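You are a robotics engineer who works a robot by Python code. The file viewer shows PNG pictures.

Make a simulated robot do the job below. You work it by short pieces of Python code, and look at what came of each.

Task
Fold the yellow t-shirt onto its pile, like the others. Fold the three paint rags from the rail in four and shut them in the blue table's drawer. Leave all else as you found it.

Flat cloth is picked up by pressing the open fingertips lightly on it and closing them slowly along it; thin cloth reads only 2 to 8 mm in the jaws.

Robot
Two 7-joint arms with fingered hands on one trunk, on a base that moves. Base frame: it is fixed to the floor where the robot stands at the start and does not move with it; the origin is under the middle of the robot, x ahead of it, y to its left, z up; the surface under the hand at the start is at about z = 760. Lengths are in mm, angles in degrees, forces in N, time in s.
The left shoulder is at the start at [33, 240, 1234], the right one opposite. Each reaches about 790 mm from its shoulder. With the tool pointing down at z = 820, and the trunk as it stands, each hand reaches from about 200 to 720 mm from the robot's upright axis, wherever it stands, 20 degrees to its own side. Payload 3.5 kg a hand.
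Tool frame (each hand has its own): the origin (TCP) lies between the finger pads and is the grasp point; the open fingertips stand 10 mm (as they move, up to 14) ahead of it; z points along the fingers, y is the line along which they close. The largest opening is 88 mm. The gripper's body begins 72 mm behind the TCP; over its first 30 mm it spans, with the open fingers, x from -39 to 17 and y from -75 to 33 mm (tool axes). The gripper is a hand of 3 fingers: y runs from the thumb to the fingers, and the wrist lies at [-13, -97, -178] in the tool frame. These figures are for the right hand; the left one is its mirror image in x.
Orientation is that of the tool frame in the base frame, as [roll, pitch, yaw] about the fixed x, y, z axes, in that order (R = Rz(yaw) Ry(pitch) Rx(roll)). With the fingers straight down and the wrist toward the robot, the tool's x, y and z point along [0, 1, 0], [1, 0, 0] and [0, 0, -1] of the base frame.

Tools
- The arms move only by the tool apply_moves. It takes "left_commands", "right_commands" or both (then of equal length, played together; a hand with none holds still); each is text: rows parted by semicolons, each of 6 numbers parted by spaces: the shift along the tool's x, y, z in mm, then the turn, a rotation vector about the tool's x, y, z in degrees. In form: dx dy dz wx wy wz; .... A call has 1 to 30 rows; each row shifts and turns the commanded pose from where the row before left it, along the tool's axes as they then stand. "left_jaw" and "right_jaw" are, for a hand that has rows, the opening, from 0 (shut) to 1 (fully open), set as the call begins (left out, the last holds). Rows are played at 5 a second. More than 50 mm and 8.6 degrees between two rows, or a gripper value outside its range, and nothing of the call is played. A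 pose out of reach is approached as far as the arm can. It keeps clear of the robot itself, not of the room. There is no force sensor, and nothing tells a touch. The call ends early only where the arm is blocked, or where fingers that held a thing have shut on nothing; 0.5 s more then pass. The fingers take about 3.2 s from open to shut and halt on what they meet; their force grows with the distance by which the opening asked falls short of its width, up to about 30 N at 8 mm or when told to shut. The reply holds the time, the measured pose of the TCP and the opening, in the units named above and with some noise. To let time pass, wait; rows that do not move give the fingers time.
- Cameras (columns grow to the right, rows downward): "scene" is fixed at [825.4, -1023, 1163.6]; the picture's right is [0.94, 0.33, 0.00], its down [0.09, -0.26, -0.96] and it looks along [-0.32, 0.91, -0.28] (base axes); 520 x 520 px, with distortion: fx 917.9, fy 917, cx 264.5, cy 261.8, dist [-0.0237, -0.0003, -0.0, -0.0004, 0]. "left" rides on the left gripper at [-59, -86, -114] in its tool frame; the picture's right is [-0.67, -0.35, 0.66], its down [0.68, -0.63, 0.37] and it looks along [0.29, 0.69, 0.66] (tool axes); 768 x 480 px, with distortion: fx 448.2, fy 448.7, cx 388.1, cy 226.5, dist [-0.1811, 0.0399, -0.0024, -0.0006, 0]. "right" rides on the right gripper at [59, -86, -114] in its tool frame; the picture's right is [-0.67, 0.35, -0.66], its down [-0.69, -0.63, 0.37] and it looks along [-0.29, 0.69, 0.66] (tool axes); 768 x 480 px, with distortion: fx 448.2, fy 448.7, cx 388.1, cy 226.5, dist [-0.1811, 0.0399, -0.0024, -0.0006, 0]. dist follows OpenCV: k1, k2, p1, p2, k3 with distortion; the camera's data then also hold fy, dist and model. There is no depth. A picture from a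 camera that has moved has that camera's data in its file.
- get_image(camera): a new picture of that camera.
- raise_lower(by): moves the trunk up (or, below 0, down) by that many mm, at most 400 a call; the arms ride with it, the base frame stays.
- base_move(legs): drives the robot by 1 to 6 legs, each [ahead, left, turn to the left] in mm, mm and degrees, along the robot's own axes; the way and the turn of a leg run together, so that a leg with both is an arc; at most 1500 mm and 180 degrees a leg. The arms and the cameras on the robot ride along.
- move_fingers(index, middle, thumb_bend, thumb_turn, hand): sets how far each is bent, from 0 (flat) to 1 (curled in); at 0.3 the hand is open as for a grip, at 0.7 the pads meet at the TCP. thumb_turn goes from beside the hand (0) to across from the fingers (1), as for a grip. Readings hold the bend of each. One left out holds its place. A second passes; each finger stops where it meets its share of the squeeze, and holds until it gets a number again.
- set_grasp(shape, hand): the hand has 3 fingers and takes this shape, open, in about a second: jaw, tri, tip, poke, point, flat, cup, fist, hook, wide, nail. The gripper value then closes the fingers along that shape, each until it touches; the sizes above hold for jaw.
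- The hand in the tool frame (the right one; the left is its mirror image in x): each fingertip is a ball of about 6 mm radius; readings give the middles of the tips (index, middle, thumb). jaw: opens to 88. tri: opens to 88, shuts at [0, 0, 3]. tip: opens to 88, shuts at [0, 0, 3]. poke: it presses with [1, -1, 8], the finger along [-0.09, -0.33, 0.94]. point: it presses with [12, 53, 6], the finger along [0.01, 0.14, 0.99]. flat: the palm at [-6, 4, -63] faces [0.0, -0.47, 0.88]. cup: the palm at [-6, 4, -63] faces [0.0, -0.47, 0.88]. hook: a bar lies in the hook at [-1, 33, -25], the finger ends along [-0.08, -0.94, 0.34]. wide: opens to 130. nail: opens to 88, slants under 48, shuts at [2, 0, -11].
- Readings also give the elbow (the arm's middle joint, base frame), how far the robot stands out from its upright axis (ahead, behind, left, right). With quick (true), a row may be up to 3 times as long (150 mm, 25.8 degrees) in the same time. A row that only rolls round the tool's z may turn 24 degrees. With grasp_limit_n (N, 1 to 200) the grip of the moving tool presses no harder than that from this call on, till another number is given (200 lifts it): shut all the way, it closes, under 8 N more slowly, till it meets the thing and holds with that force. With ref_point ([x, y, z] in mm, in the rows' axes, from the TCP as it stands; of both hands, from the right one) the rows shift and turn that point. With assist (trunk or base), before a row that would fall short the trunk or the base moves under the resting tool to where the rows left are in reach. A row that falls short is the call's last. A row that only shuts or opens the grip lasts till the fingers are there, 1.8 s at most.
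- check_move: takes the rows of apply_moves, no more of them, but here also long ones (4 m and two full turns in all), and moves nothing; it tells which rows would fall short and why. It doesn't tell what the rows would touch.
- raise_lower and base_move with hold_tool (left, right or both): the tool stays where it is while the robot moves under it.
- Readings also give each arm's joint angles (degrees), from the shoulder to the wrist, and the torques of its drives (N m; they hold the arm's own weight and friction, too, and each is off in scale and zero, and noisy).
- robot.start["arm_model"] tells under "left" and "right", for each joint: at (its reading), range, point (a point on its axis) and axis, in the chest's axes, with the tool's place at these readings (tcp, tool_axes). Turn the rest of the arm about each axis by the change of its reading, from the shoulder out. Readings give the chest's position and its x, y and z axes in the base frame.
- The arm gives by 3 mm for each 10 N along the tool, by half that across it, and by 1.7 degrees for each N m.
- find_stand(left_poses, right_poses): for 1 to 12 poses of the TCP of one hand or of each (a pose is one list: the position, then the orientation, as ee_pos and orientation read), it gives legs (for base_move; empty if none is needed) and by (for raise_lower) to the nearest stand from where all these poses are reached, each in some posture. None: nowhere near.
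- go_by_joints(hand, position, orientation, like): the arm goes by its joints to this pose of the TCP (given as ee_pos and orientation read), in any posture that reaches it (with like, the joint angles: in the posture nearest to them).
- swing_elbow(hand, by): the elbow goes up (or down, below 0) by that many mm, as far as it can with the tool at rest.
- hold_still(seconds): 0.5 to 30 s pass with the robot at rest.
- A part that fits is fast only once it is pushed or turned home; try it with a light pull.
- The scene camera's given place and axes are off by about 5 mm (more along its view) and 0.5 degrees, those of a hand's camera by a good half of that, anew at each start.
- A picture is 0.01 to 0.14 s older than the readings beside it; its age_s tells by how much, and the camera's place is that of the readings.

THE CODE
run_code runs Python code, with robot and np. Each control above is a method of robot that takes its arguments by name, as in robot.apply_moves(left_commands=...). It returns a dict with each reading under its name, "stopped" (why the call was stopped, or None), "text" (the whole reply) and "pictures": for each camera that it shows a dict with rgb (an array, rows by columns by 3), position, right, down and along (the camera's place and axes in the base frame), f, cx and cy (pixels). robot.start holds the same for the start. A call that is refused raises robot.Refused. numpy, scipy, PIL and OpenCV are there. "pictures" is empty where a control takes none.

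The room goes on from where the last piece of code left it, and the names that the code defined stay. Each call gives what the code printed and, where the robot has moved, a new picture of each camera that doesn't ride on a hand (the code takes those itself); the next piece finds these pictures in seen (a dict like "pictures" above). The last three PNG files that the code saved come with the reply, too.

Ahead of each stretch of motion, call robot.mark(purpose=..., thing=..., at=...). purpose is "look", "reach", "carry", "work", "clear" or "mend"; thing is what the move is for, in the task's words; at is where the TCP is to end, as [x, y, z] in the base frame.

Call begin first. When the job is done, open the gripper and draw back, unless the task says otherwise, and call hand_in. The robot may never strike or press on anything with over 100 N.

Request:
begin()

```text
The code runs in /workdir/runs/start0.
time_s: 0.0
left_ee_pos: [452.6, 115.9, 921.6]
left_orientation: [-179.9, -0.1, 90.0]
left_grip_width: 87.8
left_shape: jaw
left_bend: [0.3, 0.3, 0.3, 0.97]
left_fingertips: [[-4.4, 49.8, 2.2], [9.2, 50.3, 2.0], [-0.1, -50.1, 1.2]]
left_joint angles: [16.3, -5.9, -12.2, 114.8, 23.8, -112.4, 49.2]
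left_joint torques: [6.8, -1.73, -0.26, 6.65, -0.09, 0.23, 0.02]
left_elbow: [121.0, 197.0, 948.0]
right_ee_pos: [438.2, -284.9, 977.9]
right_orientation: [-179.9, -0.1, 90.0]
right_grip_width: 87.5
right_shape: jaw
right_bend: [0.3, 0.3, 0.3, 0.97]
right_fingertips: [[5.4, 48.8, 2.3], [-9.0, 49.9, 3.3], [0.5, -49.5, 0.8]]
right_joint angles: [16.0, 26.8, 2.1, 125.2, 64.8, -121.9, 59.3]
right_joint torques: [6.54, 4.34, 2.39, 2.89, -0.2, 0.22, -0.09]
right_elbow: [128.0, -371.0, 979.0]
trunk travel left (down, up): [-310.0, 144.0]
robot x, y, heading: [3.4, -0.7, 0.0]
stands out: [520.0, 230.0, 300.0, 440.0]
chest position: [-10.8, -1.0, 1235.1]
chest axes: [[0.9983, 0.0, -0.0583], [0.0, 1.0, 0.0008], [0.0583, -0.0008, 0.9983]]
at 0 s; pictures: scene
```

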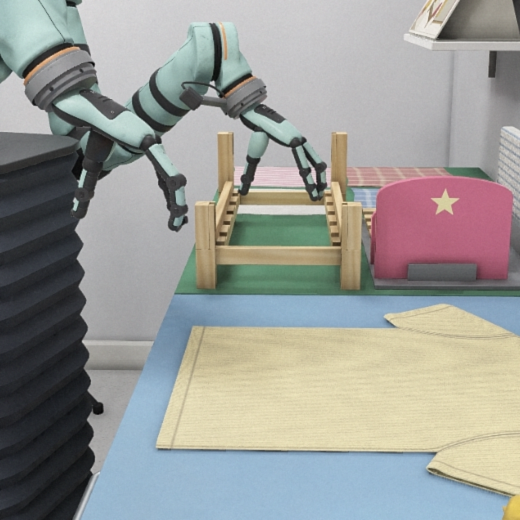

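```python
from PIL import Image
import json
print(robot.start.keys())
print(robot.start['arm_model'])
def snap(cam,name=None,scale=1):
    r=robot.get_image(camera=cam)
    p=r['pictures'][cam]
    im=Image.fromarray(p['rgb'])
    if scale!=1: im=im.resize((int(im.width*scale),int(im.height*scale)),Image.LANCZOS)
    im.save((name or cam)+'.png')
    return p
P={}
for c in ['scene','left','right']:
    P[c]=snap(c,scale=2 if c=='scene' else 1.5)
    print({k:v for k,v in P[c].items() if k!='rgb'})
```

```text
dict_keys(['stopped', 'text', 'time_s', 'left_ee_pos', 'left_orientation', 'left_grip_width', 'left_shape', 'left_bend', 'left_fingertips', 'left_joint angles', 'left_joint torques', 'left_elbow', 'right_ee_pos', 'right_orientation', 'right_grip_width', 'right_shape', 'right_bend', 'right_fingertips', 'right_joint angles', 'right_joint torques', 'right_elbow', 'trunk travel left (down, up)', 'robot x, y, heading', 'stands out', 'chest position', 'chest axes', 'pictures', 'arm_model'])
{'left': {'at': [16.31, -5.92, -12.21, 114.77, 23.79, -112.37, 49.24], 'range': [[-66.0, 170.0], [-23.0, 147.0], [-147.0, 147.0], [2.0, 144.0], [-164.0, 164.0], [-164.0, 164.0], [-172.0, 172.0]], 'point': [[37.8, 174.0, 1.0], [43.4, 241.2, 1.7], [66.9, 230.8, -84.9], [148.1, 198.2, -278.9], [231.9, 171.9, -240.4], [372.2, 130.1, -112.4], [407.7, 130.1, -154.4]], 'axis': [[0.0005, -0.9556, -0.2947], [0.9593, -0.0828, 0.27], [-0.2599, 0.1149, 0.9588], [-0.3108, -0.95, 0.0296], [-0.7213, 0.2155, -0.6583], [-0.8233, -0.566, -0.043], [-0.6471, -0.0004, 0.7624]], 'slides': [False, False, False, False, False, False, False], 'tcp': [479.2, 117.4, -284.3], 'tool_axes': [[-0.0008, 1.0, -0.0001], [0.9983, 0.0008, 0.0579], [0.0579, 0.0, -0.9983]]}, 'right': {'at': [15.95, 26.81, 2.06, 125.25, 64.83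, -121.87, 59.29], 'range': [[-66.0, 170.0], [-23.0, 147.0], [-147.0, 147.0], [2.0, 144.0], [-164.0, 164.0], [-164.0, 164.0], [-172.0, 172.0]], 'point': [[37.8, -172.0, 1.2], [43.3, -239.2, 2.0], [67.9, -279.0, -75.2], [153.0, -370.4, -247.5], [232.7, -353.1, -196.9], [354.3, -295.8, -56.5], [389.9, -295.9, -98.4]], 'axis': [[-0.0006, -0.9551, 0.2963], [-0.961, -0.0814, -0.2642], [0.2724, -0.4406, -0.8554], [-0.0813, -0.8964, 0.4358], [0.6257, 0.2944, 0.7223], [0.891, -0.4426, 0.101], [0.6473, -0.0008, -0.7622]], 'slides': [False, False, False, False, False, False, False], 'tcp': [461.4, -283.3, -228.4], 'tool_axes': [[0.0006, 1.0, -0.0005], [0.9983, -0.0005, 0.0583], [0.0583, -0.0006, -0.9983]]}}
{'position': array([  825.4, -1023. ,  1163.6]), 'right': array([0.9425, 0.3343, 0.    ]), 'down': array([ 0.0923, -0.2603, -0.9611]), 'along': array([-0.3213,  0.9058, -0.2762]), 'f': 917.9, 'cx': 264.5, 'cy': 261.8, 'fy': 917.0, 'dist': array([-0.0237, -0.0003, -0.    , -0.0004,  0.    ]), 'model': 'radial', 'age_s': 0.098}
{'position': array([ 366.5,   57.2, 1035.6]), 'right': array([-0.3493, -0.6686, -0.6565]), 'down': array([-0.6301,  0.6861, -0.3635]), 'along': array([ 0.6935,  0.2866, -0.661 ]), 'f': 448.2, 'cx': 388.1, 'cy': 226.5, 'fy': 448.7, 'dist': array([-0.1811,  0.0399, -0.0024, -0.0006,  0.    ]), 'model': 'radial', 'age_s': 0.088}
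{'position': array([ 353.7, -225.9, 1093.5]), 'right': array([ 0.3485, -0.6713,  0.6542]), 'down': array([-0.6306, -0.6843, -0.3662]), 'along': array([ 0.6935, -0.2849, -0.6618]), 'f': 448.2, 'cx': 388.1, 'cy': 226.5, 'fy': 448.7, 'dist': array([-0.1811,  0.0399, -0.0024, -0.0006,  0.    ]), 'model': 'radial', 'age_s': 0.07}
at 0 s; pictures: scene.png, left.png, right.png
```

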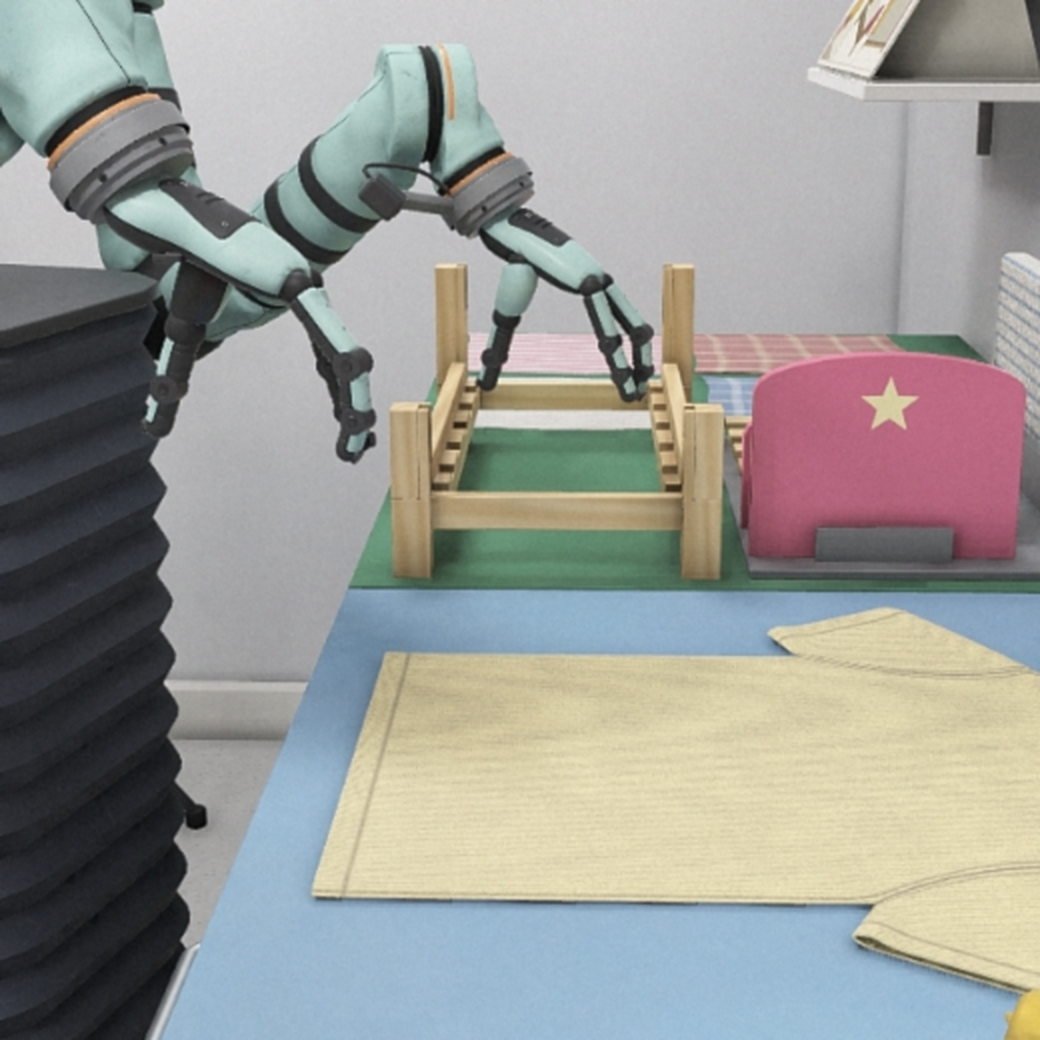

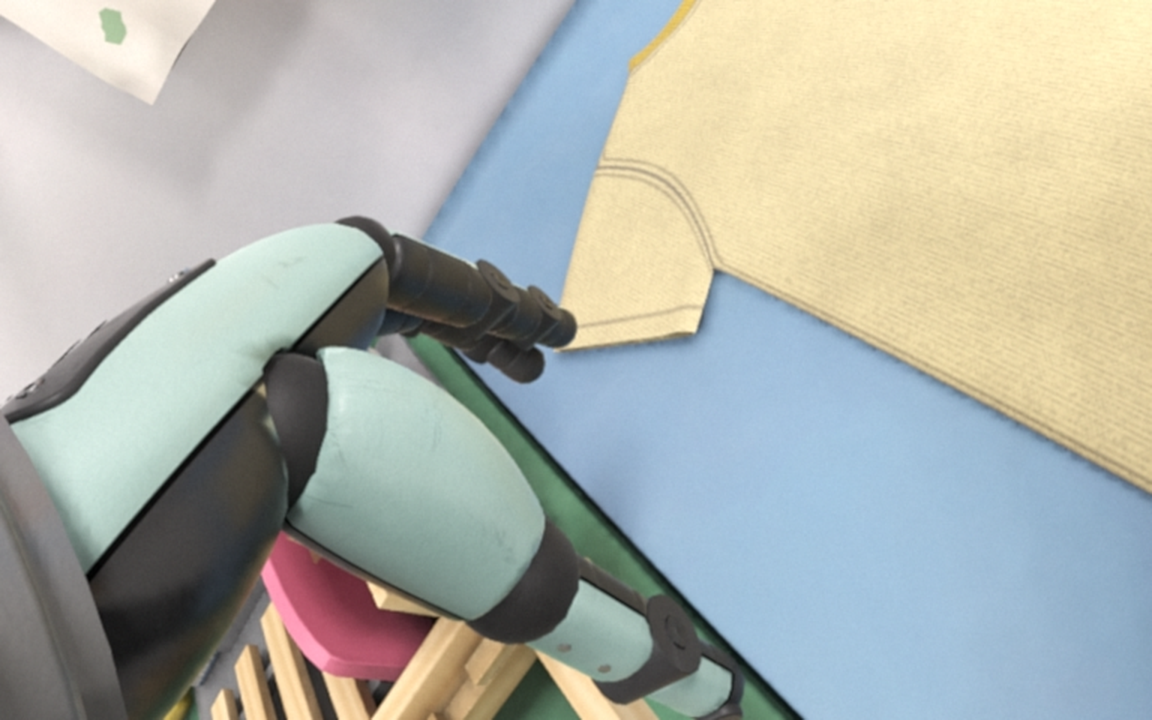

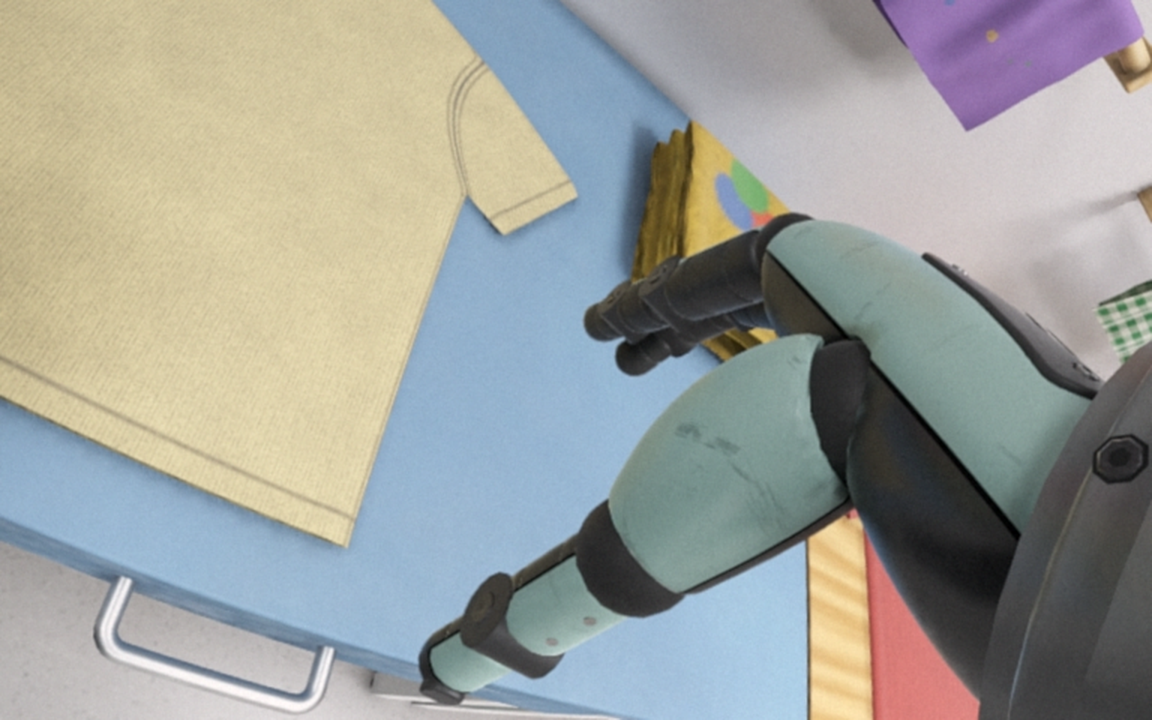

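```python
import cv2
from scipy.spatial.transform import Rotation as Rot
from PIL import ImageDraw
def proj(p,X):
    X=np.asarray(X,float)
    d=X-p['position']
    x=d@p['right'];y=d@p['down'];z=d@p['along']
    zz=np.where(z>1e-3,z,1e-3)
    x=x/zz;y=y/zz
    k1,k2,p1,p2,k3=p['dist']
    r2=x*x+y*y
    rad=1+k1*r2+k2*r2*r2+k3*r2**3
    xd=x*rad+2*p1*x*y+p2*(r2+2*x*x)
    yd=y*rad+p1*(r2+2*y*y)+2*p2*x*y
    u=p['f']*xd+p['cx'];v=p['fy']*yd+p['cy']
    bad=(z<=1e-3)|(r2>2.5)
    return np.stack([np.where(bad,-1e4,u),np.where(bad,-1e4,v)],-1)
def ray(p,u,v):
    K=np.array([[p['f'],0,p['cx']],[0,p['fy'],p['cy']],[0,0,1]])
    n=cv2.undistortPointsIter(np.array([[[u,v]]],float),K,np.array(p['dist'],float),None,None,(3,100,1e-9))[0,0]
    d=p['right']*n[0]+p['down']*n[1]+p['along']
    return d/np.linalg.norm(d)
def onz(p,u,v,z=760):
    d=ray(p,u,v);t=(z-p['position'][2])/d[2]
    return p['position']+t*d
def onx(p,u,v,x):
    d=ray(p,u,v);t=(x-p['position'][0])/d[0]
    return p['position']+t*d
def tri(obs):
    A=np.zeros((3,3));b=np.zeros(3)
    for p,u,v in obs:
        d=ray(p,u,v);M=np.eye(3)-np.outer(d,d);A+=M;b+=M@p['position']
    X=np.linalg.solve(A,b)
    return X,[float(np.linalg.norm(np.cross(X-p['position'],ray(p,u,v)))) for p,u,v in obs]
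def ortho(p,z=760,xr=(250,1000),yr=(-700,400),s=1.0,grid=50,name=None):
    # picture: up=+x, left=+y
    xs=np.arange(xr[1],xr[0],-1/s);ys=np.arange(yr[1],yr[0],-1/s)
    Y,X=np.meshgrid(ys,xs)
    uv=proj(p,np.stack([X,Y,np.full_like(X,z)],-1)).astype(np.float32)
    im=cv2.remap(p['rgb'],uv[...,0],uv[...,1],cv2.INTER_CUBIC)
    I=Image.fromarray(im)
    if grid:
        D=ImageDraw.Draw(I,'RGBA')
        for x in range(int(np.ceil(xr[0]/grid)*grid),int(xr[1])+1,grid):
            r=(xr[1]-x)*s;D.line([(0,r),(I.width,r)],fill=(255,0,0,110 if x%100==0 else 45));D.text((2,r-11),str(x),fill=(255,0,0,255))
        for y in range(int(np.ceil(yr[0]/grid)*grid),int(yr[1])+1,grid):
            c=(yr[1]-y)*s;D.line([(c,0),(c,I.height)],fill=(255,0,0,110 if y%100==0 else 45));D.text((c+2,2),str(y),fill=(255,0,0,255))
    if name:I.save(name+'.png')
    return I
for c in P: ortho(P[c],name='o_'+c,xr=(200,1100),yr=(-800,500))
```

```text
at 0 s; pictures: o_scene.png, o_left.png, o_right.png
```

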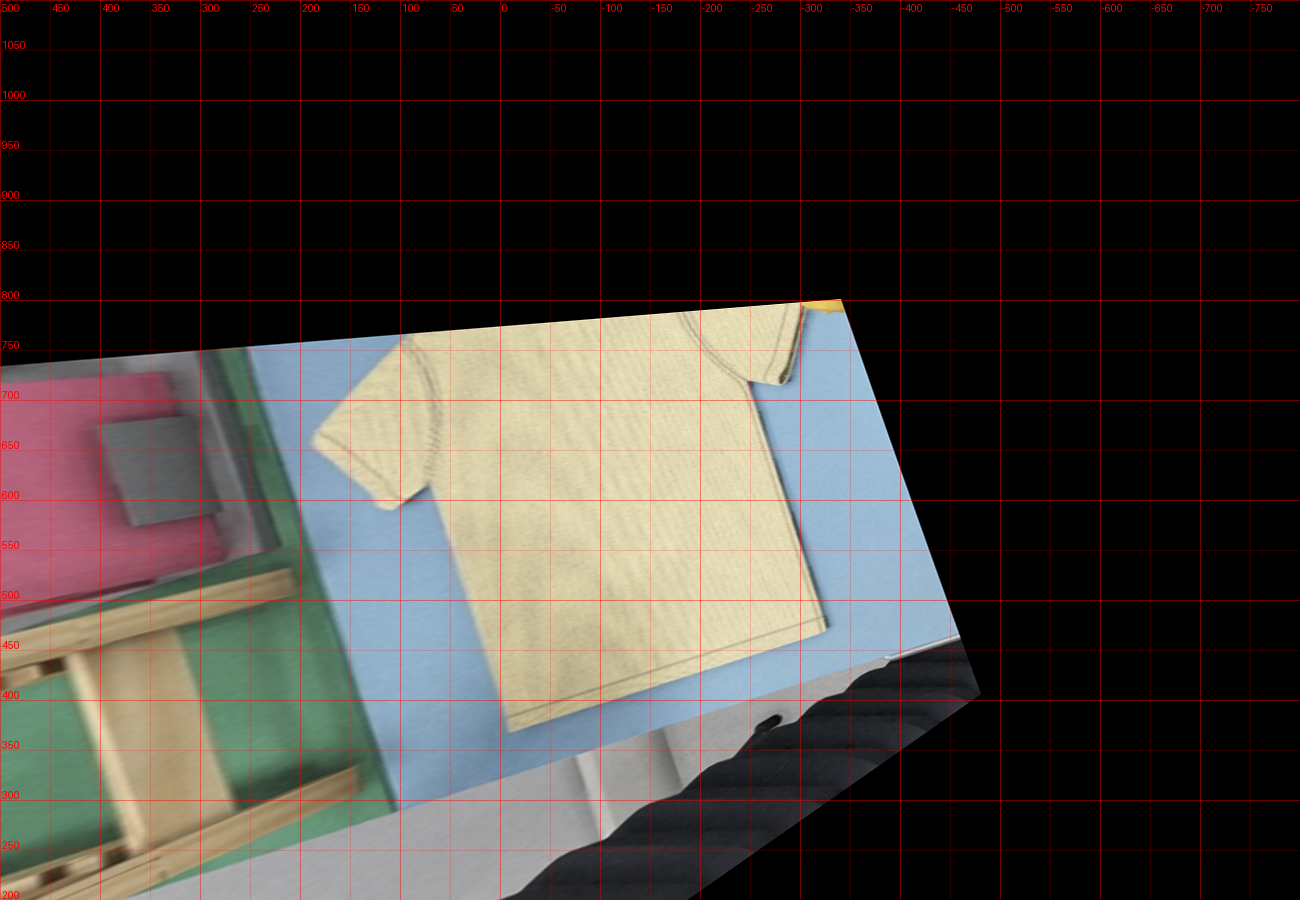

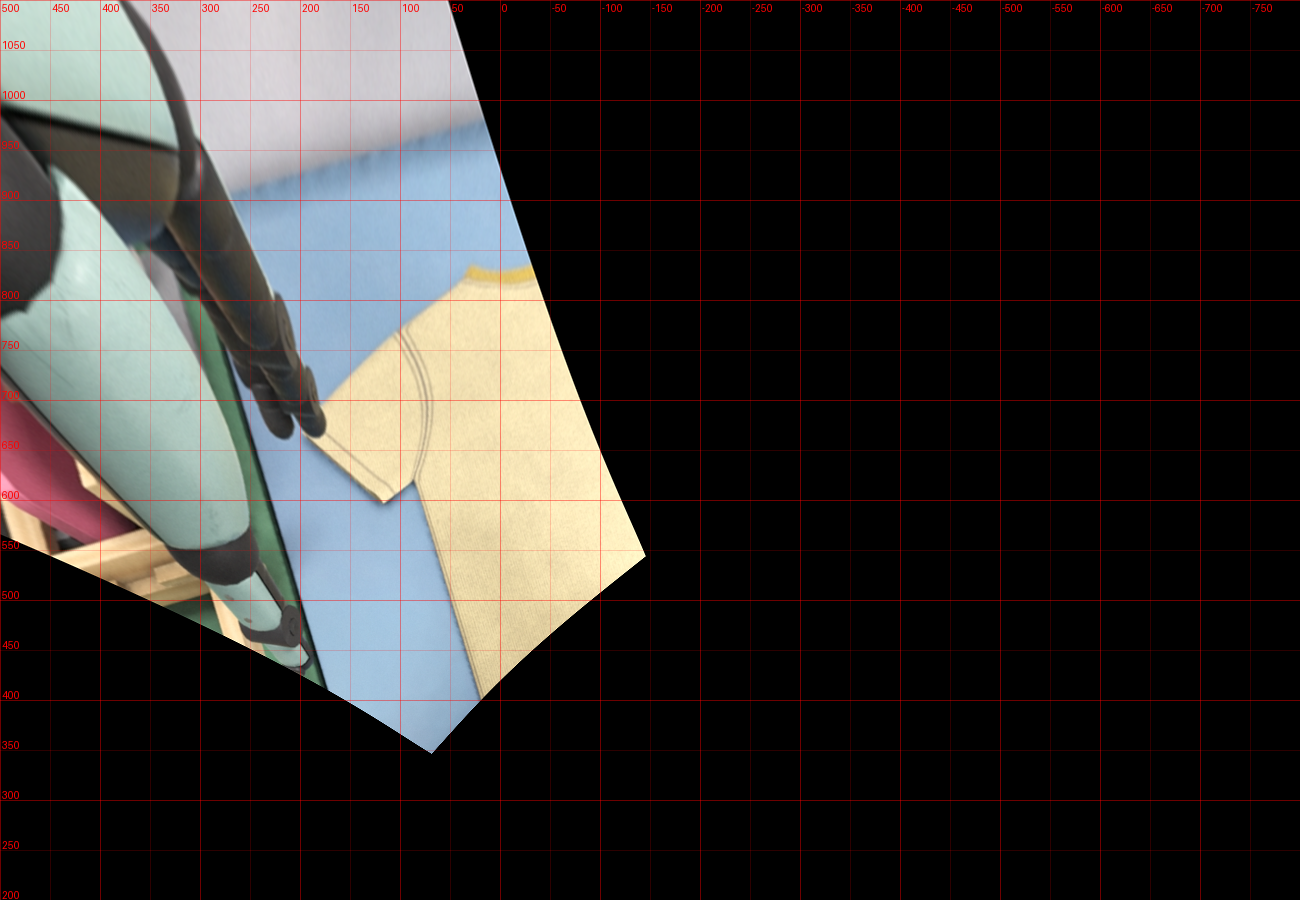

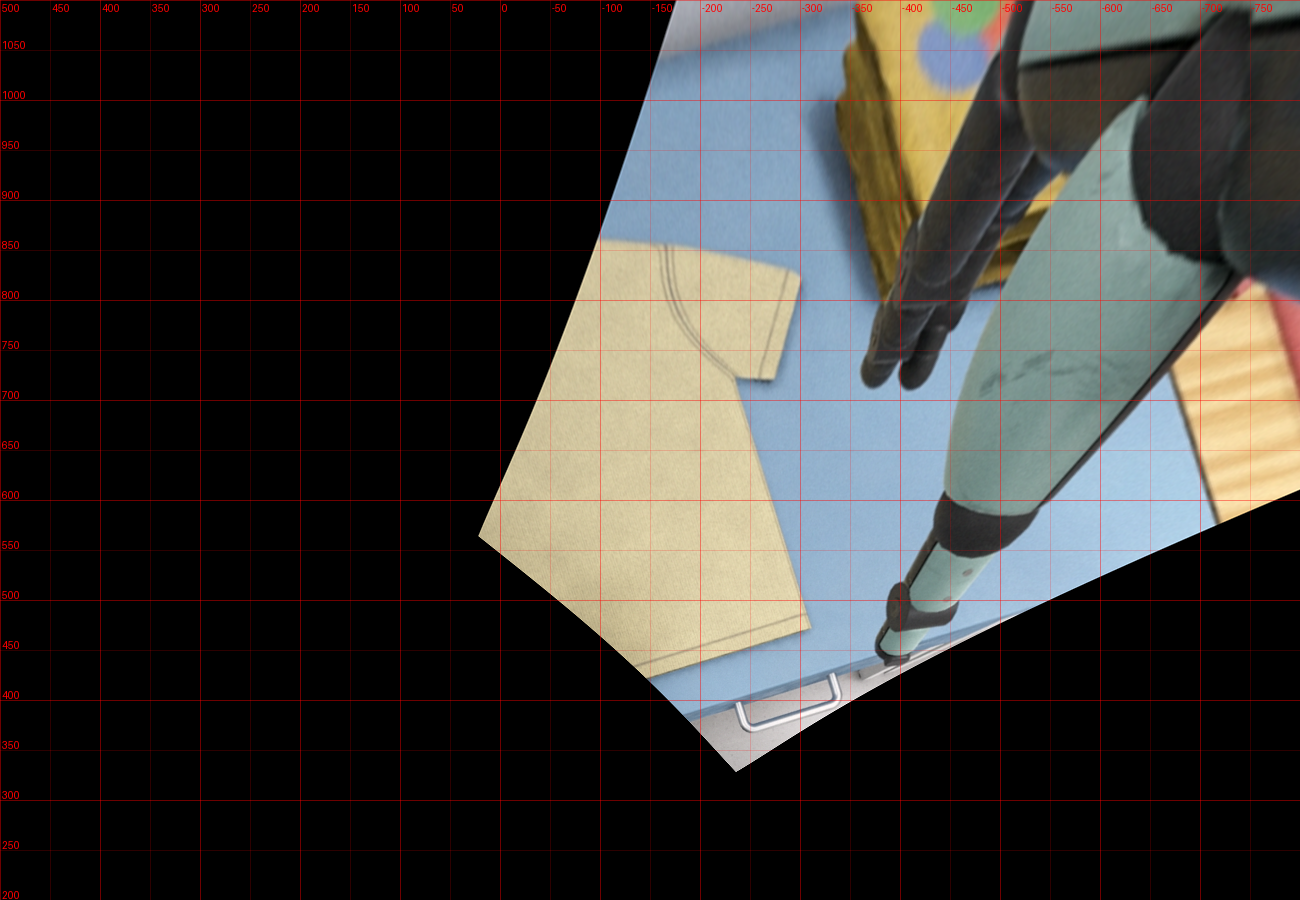

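```python
def crop(p,box,s,name):
    im=Image.fromarray(p['rgb']).crop(box)
    im=im.resize((im.width*s,im.height*s),Image.BICUBIC)
    D=ImageDraw.Draw(im,'RGBA')
    st=10 if s>=5 else 20
    for u in range((box[0]//st+1)*st,box[2],st):
        c=(u+0.5-box[0])*s;D.line([(c,0),(c,8)],fill=(255,0,0,255));D.text((c+2,8),str(u),fill=(255,0,0,255))
    for v in range((box[1]//st+1)*st,box[3],st):
        c=(v+0.5-box[1])*s;D.line([(0,c),(8,c)],fill=(255,0,0,255));D.text((10,c-5),str(v),fill=(255,0,0,255))
    im.save(name+'.png')
S,L,R=P['scene'],P['left'],P['right']
# column front
for u,v in [(80,143),(84,245),(95,460)]:
    d=ray(S,u,v);o=S['position']
    t=-((o[:2]-[3.4,-0.7])@d[:2])/(d[:2]@d[:2]);print('col',o+t*d,np.linalg.norm((o+t*d)[:2]-[3.4,-.7]))
print('hem R',tri([(S,313/2,895/2),(R,347/1.5,547/1.5)]))
print('armpit R',tri([(S,875/2,905/2),(R,467/1.5,195/1.5)]))
print('sleeve R low',tri([(S,855/2,938/2),(R,503/1.5,235/1.5)]))
print('armpit L',tri([(S,795/2,655/2),(L,715/1.5,268/1.5)]))
print('sleeve L low',tri([(S,768/2,633/2),(L,696/1.5,333/1.5)]))
print('sleeve L up',tri([(S,890/2,607/2),(L,557/1.5,351/1.5)]))
crop(R,(400,50,580,260),5,'c1')
```

```text
col [157.25957148  91.53555047 969.9800358 ] 179.38830649343777
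col [155.13593327  90.62611256 822.73403807] 177.09955471607526
col [153.34761989  89.85339648 479.30460223] 175.16907924505097
hem R (array([ 470.22756971, -314.45395804,  755.50152648]), [4.532328361051636, 4.53232836105165])
armpit R (array([ 721.20067764, -236.84401289,  757.27973433]), [3.596578574110418, 3.596578574110351])
sleeve R low (array([ 718.09915469, -275.21131851,  758.84969205]), [3.05898431625158, 3.0589843162516632])
armpit L (array([617.22838704,  85.00677884, 757.71448195]), [3.5825564396757756, 3.58255643967582])
sleeve L low (array([592.53691079, 115.14283142, 759.49456027]), [3.1692522604238498, 3.169252260424087])
sleeve L up (array([660.41370077, 193.41892893, 760.60975935]), [2.8832025329830775, 2.8832025329832756])
at 0 s; pictures: c1.png
```

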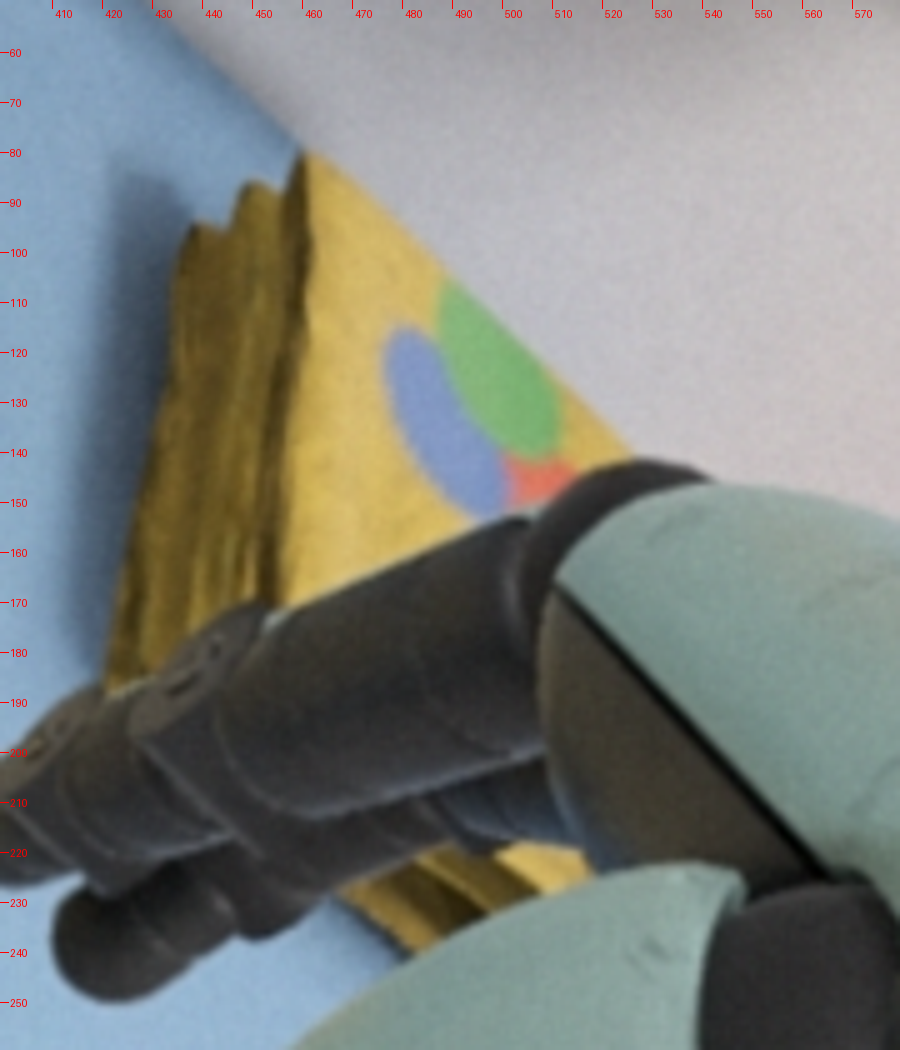

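```python
def ang(a,b): d=b-a; return np.degrees(np.arctan2(d[1],d[0]))
print('back edge R',ang(onz(R,690/1.5,122/1.5),onz(R,560/1.5,2/1.5))-90)
print('back edge L',ang(onz(L,575/1.5,2/1.5),onz(L,425/1.5,238/1.5))-90)
print('left edge L',ang(onz(L,800/1.5,715/1.5),onz(L,470/1.5,365/1.5)))
print('back both',ang(onz(R,690/1.5,122/1.5),onz(L,425/1.5,238/1.5))-90)
print('side R',ang(onz(R,347/1.5,547/1.5),onz(R,467/1.5,195/1.5)))
print('side L',ang(onz(L,1150/1.5,493/1.5),onz(L,715/1.5,268/1.5)))
print('hem',ang(onz(R,347/1.5,547/1.5),onz(R,2/1.5,398/1.5))-90)
print('front',ang(onz(R,420/1.5,658/1.5),onz(R,2/1.5,515/1.5))-90)
TH=17.3
RT=Rot.from_euler('z',TH,degrees=True).as_matrix()
def B(t): return np.asarray(t,float)@RT.T   # table->base
def T(b): return np.asarray(b,float)@RT     # base->table
def tcam(p):
    q=dict(p)
    for k in ['position','right','down','along']: q[k]=T(p[k])
    return q
St,Lt,Rt=tcam(S),tcam(L),tcam(R)
np.set_printoptions(precision=1,suppress=True,linewidth=160)
for n,p,u,v in [('hemR',Rt,347,547),('pitR',Rt,467,195),('slRlo',Rt,503,235),('slRup',Rt,578,196),('shR',Rt,478,57),('pitL',Lt,715,268),('slLlo',Lt,696,333),('slLup',Lt,557,351),('shL',Lt,601,162),('neckL',Lt,629,69),('sideL',Lt,1150,493),('front',Rt,420,658),('front',Rt,2,515),('back',Rt,690,122),('back',Lt,425,238),('leftedge',Lt,800,715),('rightedge',Rt,807,600)]:
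    print(n,onz(p,u/1.5,v/1.5,760))
print('pile bottom far left',onz(Rt,435,97),'near',onz(Rt,480,240), onz(Rt,465,228), onz(Rt,420,186))
AM=robot.start['arm_model']
def fk(side,q):
    m=AM[side];Rr=np.eye(3);t=np.zeros(3);pts=[];axs=[]
    for i in range(7):
        p=Rr@np.array(m['point'][i])+t;a=Rr@np.array(m['axis'][i]);a/=np.linalg.norm(a)
        pts.append(p);axs.append(a)
        Q=Rot.from_rotvec(a*np.radians(q[i]-m['at'][i])).as_matrix()
        Rr=Q@Rr;t=Q@(t-p)+p
    return Rr@np.array(m['tcp'])+t,Rr@np.array(m['tool_axes']).T,np.array(pts),np.array(axs)
for s in ['left','right']:
    p,Rm,pts,ax=fk(s,AM[s]['at']);print(s,p,(pts-p)@Rm, np.linalg.norm(pts[3]-pts[1]),np.linalg.norm(pts[5]-pts[3]))
```

```text
back edge R 14.993949669572757
back edge L 17.28014505467354
left edge L 16.46989657001038
back both 17.087308395691636
side R 16.85385751940539
side L 16.937567457644235
hem 17.257006340419238
front 17.819556890166453
hemR [ 358.8 -437.6  760. ]
pitR [ 620.4 -439.7  760. ]
slRlo [ 606.8 -476.   760. ]
slRup [ 696.4 -533.   760. ]
shR [ 768.  -406.7  760. ]
pitL [ 617.3 -101.9  760. ]
slLlo [603.7 -65.9 760. ]
slLup [693.2 -10.8 760. ]
shL [ 763.5 -136.1  760. ]
neckL [ 798.6 -212.3  760. ]
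sideL [ 388.5 -100.4  760. ]
front [ 316.5 -492.8  760. ]
front [ 314.6 -289.4  760. ]
back [ 936.8 -664.5  760. ]
back [939.2 -14.5 760. ]
leftedge [445.2  42.5 760. ]
rightedge [ 440.2 -855.9  760. ]
pile bottom far left [ 839.8 -610.4  760. ] near [ 630.5 -721.8  760. ] [ 632.8 -689.6  760. ] [ 648.5 -601.2  760. ]
left [ 479.2  117.4 -284.3] [[  56.9 -424.1 -310.4]
 [ 124.1 -418.4 -310.7]
 [ 113.7 -400.  -222.9]
 [  81.1 -330.2  -24.6]
 [  54.7 -244.3  -58.1]
 [  12.8  -96.9 -177.8]
 [  12.7  -63.8 -133.8]] 302.5680915099938 287.3685264603624
right [ 461.4 -283.3 -228.4] [[ 110.9 -409.5 -254. ]
 [  43.7 -404.  -254.4]
 [   4.  -383.9 -175.9]
 [ -87.3 -308.9    1.1]
 [ -70.  -226.4  -44.7]
 [ -12.7  -96.9 -177.8]
 [ -12.7  -63.8 -133.9]] 302.4859996760181 287.34621974196915
at 0 s; pictures: none, as the robot has not moved
```

```python
from scipy.spatial.transform import Slerp
R0=np.array([[0,1,0],[1,0,0],[0,0,-1.]]).T
def ori(psi=0,phi=0,rho=0):
    # table frame: yaw, forward tilt, lean about the closing line
    return Rot.from_euler('z',psi,degrees=True).as_matrix()@Rot.from_euler('y',-phi,degrees=True).as_matrix()@Rot.from_euler('x',rho,degrees=True).as_matrix()@R0
def pose6(p,Rm): return [float(x) for x in B(p)]+[float(x) for x in Rot.from_matrix(RT@Rm).as_euler('xyz',degrees=True)]
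def fs(l=None,r=None):
    kw={}
    if l: kw['left_poses']=[pose6(*x) for x in l]
    if r: kw['right_poses']=[pose6(*x) for x in r]
    o=robot.find_stand(**kw);return o
o=fs([([785,-210,763],ori(-30)),([375,-210,780],ori(-30))],[([785,-330,763],ori(30)),([375,-330,780],ori(30))]);print(o)
o=fs([([372,-425,763],ori(-60)),([372,-283,770],ori(-60))],[([680,-515,763],ori(30)),([680,-193,770],ori(30))]);print(o)
```

```text
{'stopped': None, 'text': 'legs: None\nby: None', 'legs': None, 'by': None, 'pictures': {}}
{'stopped': None, 'text': 'legs: [[75.0, -225.0, 0.0], [0.0, 0.0, 15.0]]\nby: -300.0', 'legs': [[75.0, -225.0, 0.0], [0.0, 0.0, 15.0]], 'by': -300.0, 'pictures': {}}
at 0 s; pictures: scene
```

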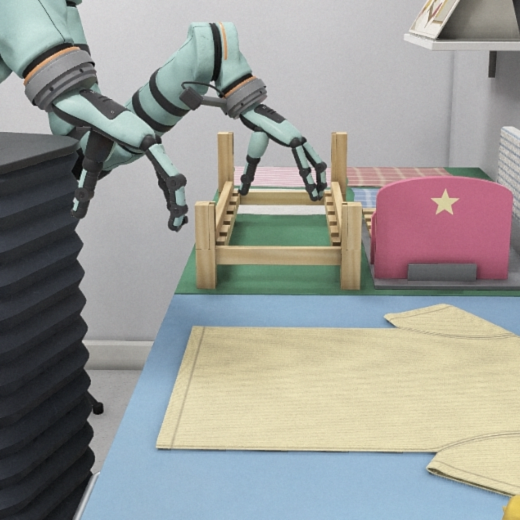

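```python
def stand(o):
    if o['legs'] is None: return None
    x,y,h=cur['robot x, y, heading']
    for a,l,t in o['legs']:
        c,s=np.cos(np.radians(h)),np.sin(np.radians(h));x+=c*a-s*l;y+=s*a+c*l;h+=t
    t=T([x,y,0]);return (round(t[0]),round(t[1]),round(h-TH,1),o['by'])
cur=robot.start
for a in [650,700,750,800,850,900,1000]:
    print(a,stand(fs(None,[([a,-330,763],ori(0))])),stand(fs([([a,-210,763],ori(-30))],[([a,-330,763],ori(30))])),stand(fs([([a,-210,763],ori(-30,20))],[([a,-330,763],ori(30,20))])))
for a in [375,420]:
    print(a,stand(fs([([a,-210,780],ori(-30))],[([a,-330,780],ori(30))])))
```

```text
650 (3, -2, -2.3, -200.0) (30, -167, -17.3, -300.0) (3, -2, -17.3, -300.0)
700 (3, -2, -2.3, -300.0) (102, -189, -17.3, -300.0) (30, -167, -17.3, -300.0)
750 (75, -24, -2.3, -300.0) (79, -261, -2.3, -300.0) (102, -189, -17.3, -300.0)
800 (75, -24, 12.7, -300.0) (129, -355, -2.3, -300.0) (79, -261, -2.3, -300.0)
850 (102, -189, 12.7, -300.0) (129, -355, -2.3, -300.0) (129, -355, -2.3, -300.0)
900 (102, -189, 12.7, -300.0) None (129, -355, -2.3, -300.0)
1000 (84, -498, 72.7, -300.0) None None
375 (3, -2, -17.3, -100.0)
420 (3, -2, -17.3, -100.0)
at 0 s; pictures: scene
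```

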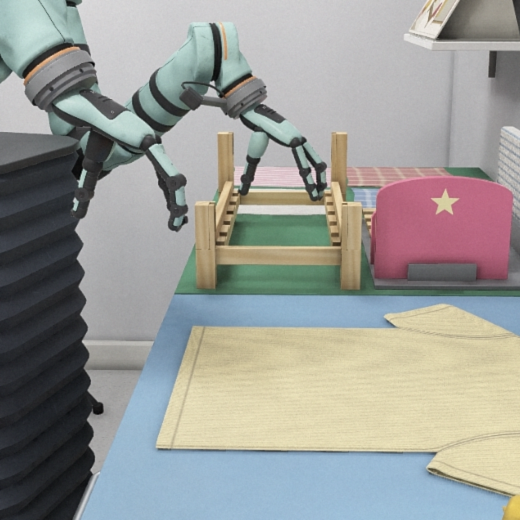

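```python
def upd(o):
    global cur
    if 'left_ee_pos' in o: cur=o
    return o
def meas(side):
    return T(cur[side+'_ee_pos']),RT.T@Rot.from_euler('xyz',cur[side+'_orientation'],degrees=True).as_matrix()
def basepos():
    x,y,h=cur['robot x, y, heading'];t=T([x,y,0]);return np.array([t[0],t[1],h-TH])
def leg_to(a,b,h=0):
    p=basepos();th=np.radians(h-p[2]);c,s=np.cos(np.radians(p[2])),np.sin(np.radians(p[2]))
    d=np.array([[c,s],[-s,c]])@(np.array([a,b])-p[:2])
    if abs(th)>1e-3:
        V=np.array([[np.sin(th),-(1-np.cos(th))],[1-np.cos(th),np.sin(th)]])/th;d=np.linalg.solve(V,d)
    return [float(d[0]),float(d[1]),float(h-p[2])]
def angles(Rm):
    M=Rm@R0.T;e=Rot.from_matrix(M).as_euler('xyz',degrees=True);return np.array([e[2],-e[1],e[0]])
def status():
    print('t',cur['time_s'],'stopped',cur['stopped'],'base',basepos(),'trunk',cur['trunk travel left (down, up)'],'chest',T(cur['chest position']),'bow',round(np.degrees(np.arcsin(-cur['chest axes'][0][2])),1))
    for s in ['left','right']:
        p,Rm=meas(s);print(' ',s,p,angles(Rm),'w',cur[s+'_grip_width'],'elbow',T(cur[s+'_elbow']),'q',np.array(cur[s+'_joint angles']))
def mark(purpose,thing,at): robot.mark(purpose=purpose,thing=thing,at=[float(x) for x in B(at)])
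def pic(cam,name=None,scale=1.5):
    p=tcam(robot.get_image(camera=cam)['pictures'][cam])
    if name:
        im=Image.fromarray(p['rgb']);im.resize((int(im.width*scale),int(im.height*scale)),Image.LANCZOS).save(name+'.png')
    return p
mark('reach','yellow t-shirt',[515,-555,978])
lg=leg_to(80,-270,0);print(lg)
o=upd(robot.base_move(legs=[lg]));print(o['text']);status()
L1=pic('left','left');R1=pic('right','right')
```

```text
[116.88499637995692, -254.65992151230358, 17.3]
time_s: 2.4
left_ee_pos: [546.9, 25.5, 921.4]
left_orientation: [-179.8, -0.2, 108.0]
left_grip_width: 87.8
left_shape: jaw
left_bend: [0.3, 0.3, 0.3, 0.97]
left_fingertips: [[-4.4, 49.8, 2.2], [9.2, 50.3, 2.0], [-0.1, -50.1, 1.2]]
left_joint angles: [16.4, -6.0, -12.2, 114.7, 23.8, -112.4, 49.2]
left_joint torques: [6.36, -2.03, -0.49, 7.0, -0.13, 0.16, 0.04]
left_elbow: [205.0, 2.0, 948.0]
right_ee_pos: [656.6, -360.3, 977.0]
right_orientation: [-179.8, -0.2, 107.9]
right_grip_width: 87.8
right_shape: jaw
right_bend: [0.3, 0.3, 0.3, 0.97]
right_fingertips: [[5.4, 48.8, 2.3], [-9.0, 49.9, 3.3], [0.5, -49.5, 0.8]]
right_joint angles: [16.0, 26.8, 2.1, 125.2, 64.9, -121.9, 59.3]
right_joint torques: [6.14, 4.46, 2.37, 3.09, -0.11, 0.14, -0.05]
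right_elbow: [387.0, -537.0, 979.0]
trunk travel left (down, up): [-310.0, 144.0]
robot x, y, heading: [151.6, -222.0, 17.7]
stands out: [520.0, 240.0, 300.0, 440.0]
chest position: [142.2, -228.9, 1235.1]
chest axes: [[0.9497, 0.3075, -0.0592], [-0.308, 0.9514, 0.0022], [0.057, 0.0161, 0.9982]]
t 2.4 stopped None base [  78.7 -257.     0.4] trunk [-310.0, 144.0] chest [  67.7 -260.8 1235.1] bow 3.4
  left [ 529.7 -138.3  921.4] [ 0.7 -0.2  0.2] w 87.8 elbow [196.3 -59.1 948. ] q [  16.4   -6.   -12.2  114.7   23.8 -112.4   49.2]
  right [ 519.8 -539.3  977. ] [ 0.6 -0.2  0.2] w 87.8 elbow [ 209.8 -627.8  979. ] q [  16.    26.8    2.1  125.2   64.9 -121.9   59.3]
at 2 s; pictures: scene, left.png, right.png
```

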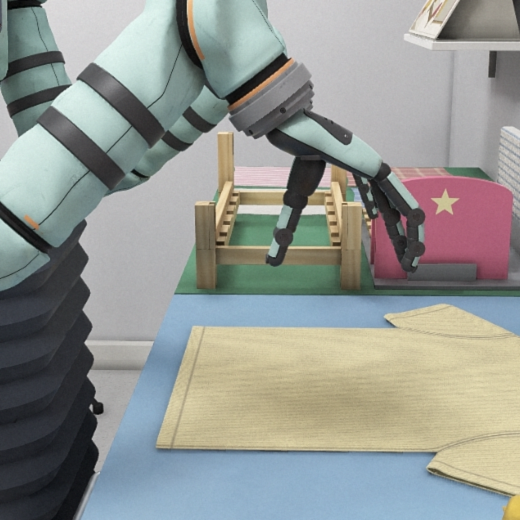

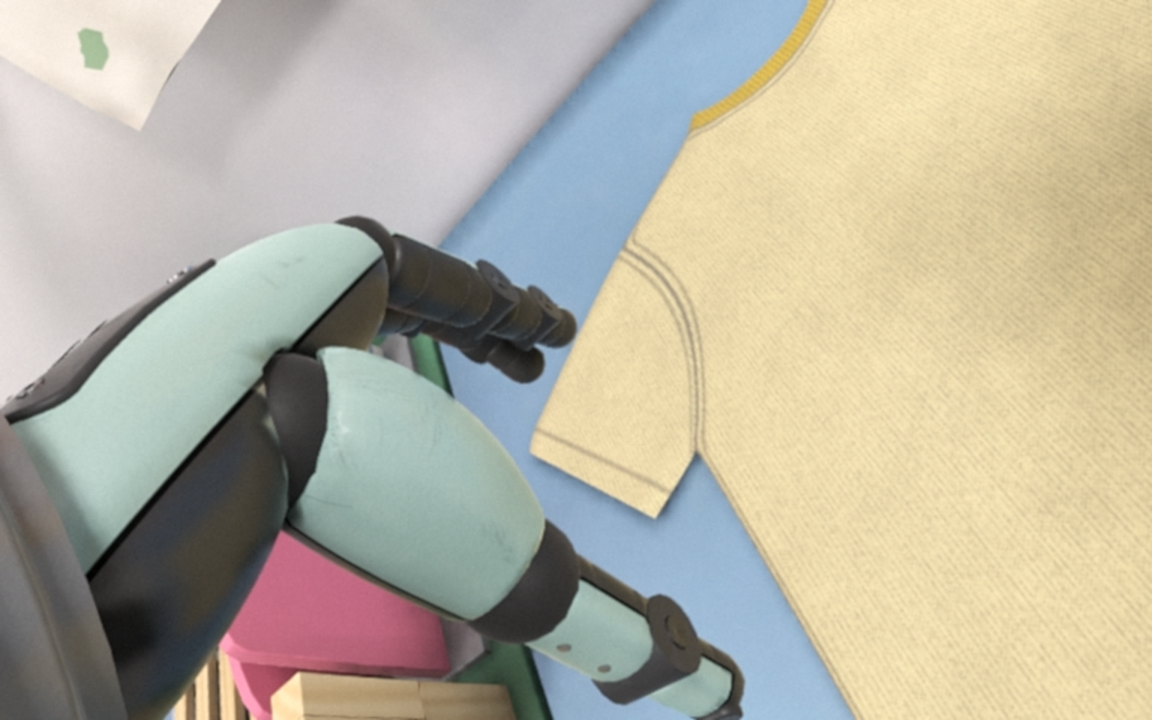

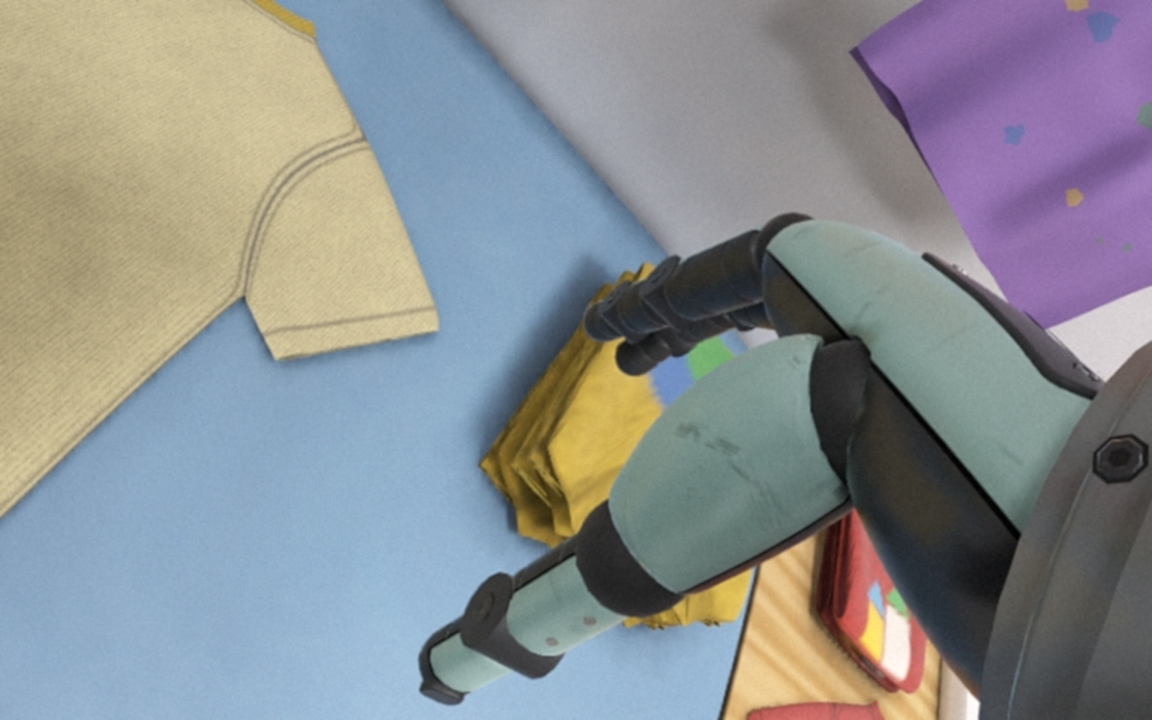

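```python
CMD={s:meas(s) for s in ['left','right']}
def sync(*sides):
    for s in sides or ['left','right']: CMD[s]=meas(s)
def seg_n(a,b,step,rstep):
    d=np.linalg.norm(b[0]-a[0]);r=np.degrees(Rot.from_matrix(a[1].T@b[1]).magnitude())
    return max(1,int(np.ceil(max(d/step,r/rstep)-1e-6)))
def interp(a,b,n):
    rv=Rot.from_matrix(a[1].T@b[1]).as_rotvec()
    return [(a[0]+(b[0]-a[0])*k/n,a[1]@Rot.from_rotvec(rv*k/n).as_matrix()) for k in range(1,n+1)]
def rows_of(start,poses):
    out=[];p,Rm=start
    for q,Q in poses:
        d=Rm.T@(q-p);w=np.degrees(Rot.from_matrix(Rm.T@Q).as_rotvec())
        out.append(' '.join('%.3f'%x for x in list(d)+list(w)));p,Rm=q,Q
    return '; '.join(out)
def build(l=None,r=None,step=45,rstep=8):
    W={s:[(np.array(p,float),Q) for p,Q in w] for s,w in (('left',l),('right',r)) if w}
    n=len(next(iter(W.values())));out={s:[] for s in W};prev={s:CMD[s] for s in W}
    for i in range(n):
        st=step[i] if isinstance(step,(list,tuple)) else step
        k=max(seg_n(prev[s],W[s][i],st,rstep) for s in W)
        for s in W: out[s]+=interp(prev[s],W[s][i],k);prev[s]=W[s][i]
    return out
def check(l=None,r=None,step=45,rstep=8):
    out=build(l,r,step,rstep);n=len(next(iter(out.values())))
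    if n>30:
        idx=sorted(set(np.linspace(0,n-1,30).round().astype(int)));out={s:[out[s][i] for i in idx] for s in out}
    o=robot.check_move(**{s+'_commands':rows_of(CMD[s],out[s]) for s in out});print(n,'rows:',o['text']);return o
def play(out,lj=None,rj=None,**kw):
    n=len(next(iter(out.values())));i=0
    while i<n:
        k={s+'_commands':rows_of(CMD[s],out[s][i:i+30]) for s in out}
        if lj is not None:k['left_jaw']=lj
        if rj is not None:k['right_jaw']=rj
        o=upd(robot.apply_moves(**k,**kw))
        for s in out: CMD[s]=out[s][i:i+30][-1]
        err={s:np.linalg.norm(meas(s)[0]-CMD[s][0]) for s in out}
        if o['stopped'] or max(err.values())>8:
            print('!! stopped',o['stopped'],err);print(o['text'].split('time_s')[0]);sync(*out.keys());return False
        i+=30
    return True
def go(l=None,r=None,lj=None,rj=None,step=45,rstep=8,**kw):
    return play(build(l,r,step,rstep),lj,rj,**kw)
# camera in tool frame
CAMT={}
for s,p in (('left',L1),('right',R1)):
    q,Q=meas(s);CAMT[s]={k:(Q.T@(p[k]-q) if k=='position' else Q.T@p[k]) for k in ['position','right','down','along']}
def vcam(s,q,Q):
    p=dict(L1 if s=='left' else R1)
    for k,v in CAMT[s].items(): p[k]=Q@v+(np.array(q) if k=='position' else 0)
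    return p
print('purple low corner',tri([(Rt,968/1.5,130/1.5),(R1,1025/1.5,325/1.5)]),tri([(Rt,878/1.5,5/1.5),(R1,850/1.5,50/1.5)]),tri([(Rt,992/1.5,36/1.5),(R1,1074/1.5,198/1.5)]))
print('white corner',tri([(Lt,153/1.5,104/1.5),(L1,141/1.5,130/1.5)]),tri([(Lt,112/1.5,26/1.5),(L1,93/1.5,49/1.5)]))
print('pit',tri([(Rt,467/1.5,195/1.5),(R1,245/1.5,296/1.5)]),tri([(Lt,715/1.5,268/1.5),(L1,697/1.5,452/1.5)]))
print('tip',tri([(Rt,578/1.5,196/1.5),(R1,439/1.5,330/1.5)]),tri([(Lt,696/1.5,333/1.5),(L1,655/1.5,518/1.5)]))
crop(R1,(300,160,520,440),4,'c1')
crop(R1,(100,0,320,260),4,'c2')
crop(S,(380,290,520,520),5,'c3')
```

```text
purple low corner (array([ 783.2, -750.9, 1023.9]), [2.3235103648000446, 2.323510364800019]) (array([ 661.7, -531.5, 1044.1]), [5.200675828251645, 5.200675828251786]) (array([ 829.7, -712.5, 1078.5]), [0.3750129695101661, 0.3750129695100895])
white corner (array([ 840.3,  -10. , 1014.9]), [0.12075360693342682, 0.12075360693333971]) (array([ 840.7,  -38.2, 1056.3]), [0.018814913760393338, 0.018814913760460086])
pit (array([ 622. , -440.1,  758.5]), [0.1509119996031987, 0.15091199960309584]) (array([ 615.5, -101.5,  761.9]), [0.07967008267403383, 0.07967008267405032])
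tip (array([ 696.5, -532.8,  760.2]), [0.22254169913373759, 0.2225416991338326]) (array([601.2, -65.6, 763.3]), [0.299255787292363, 0.299255787292373])
at 2 s; pictures: c1.png, c2.png, c3.png
```

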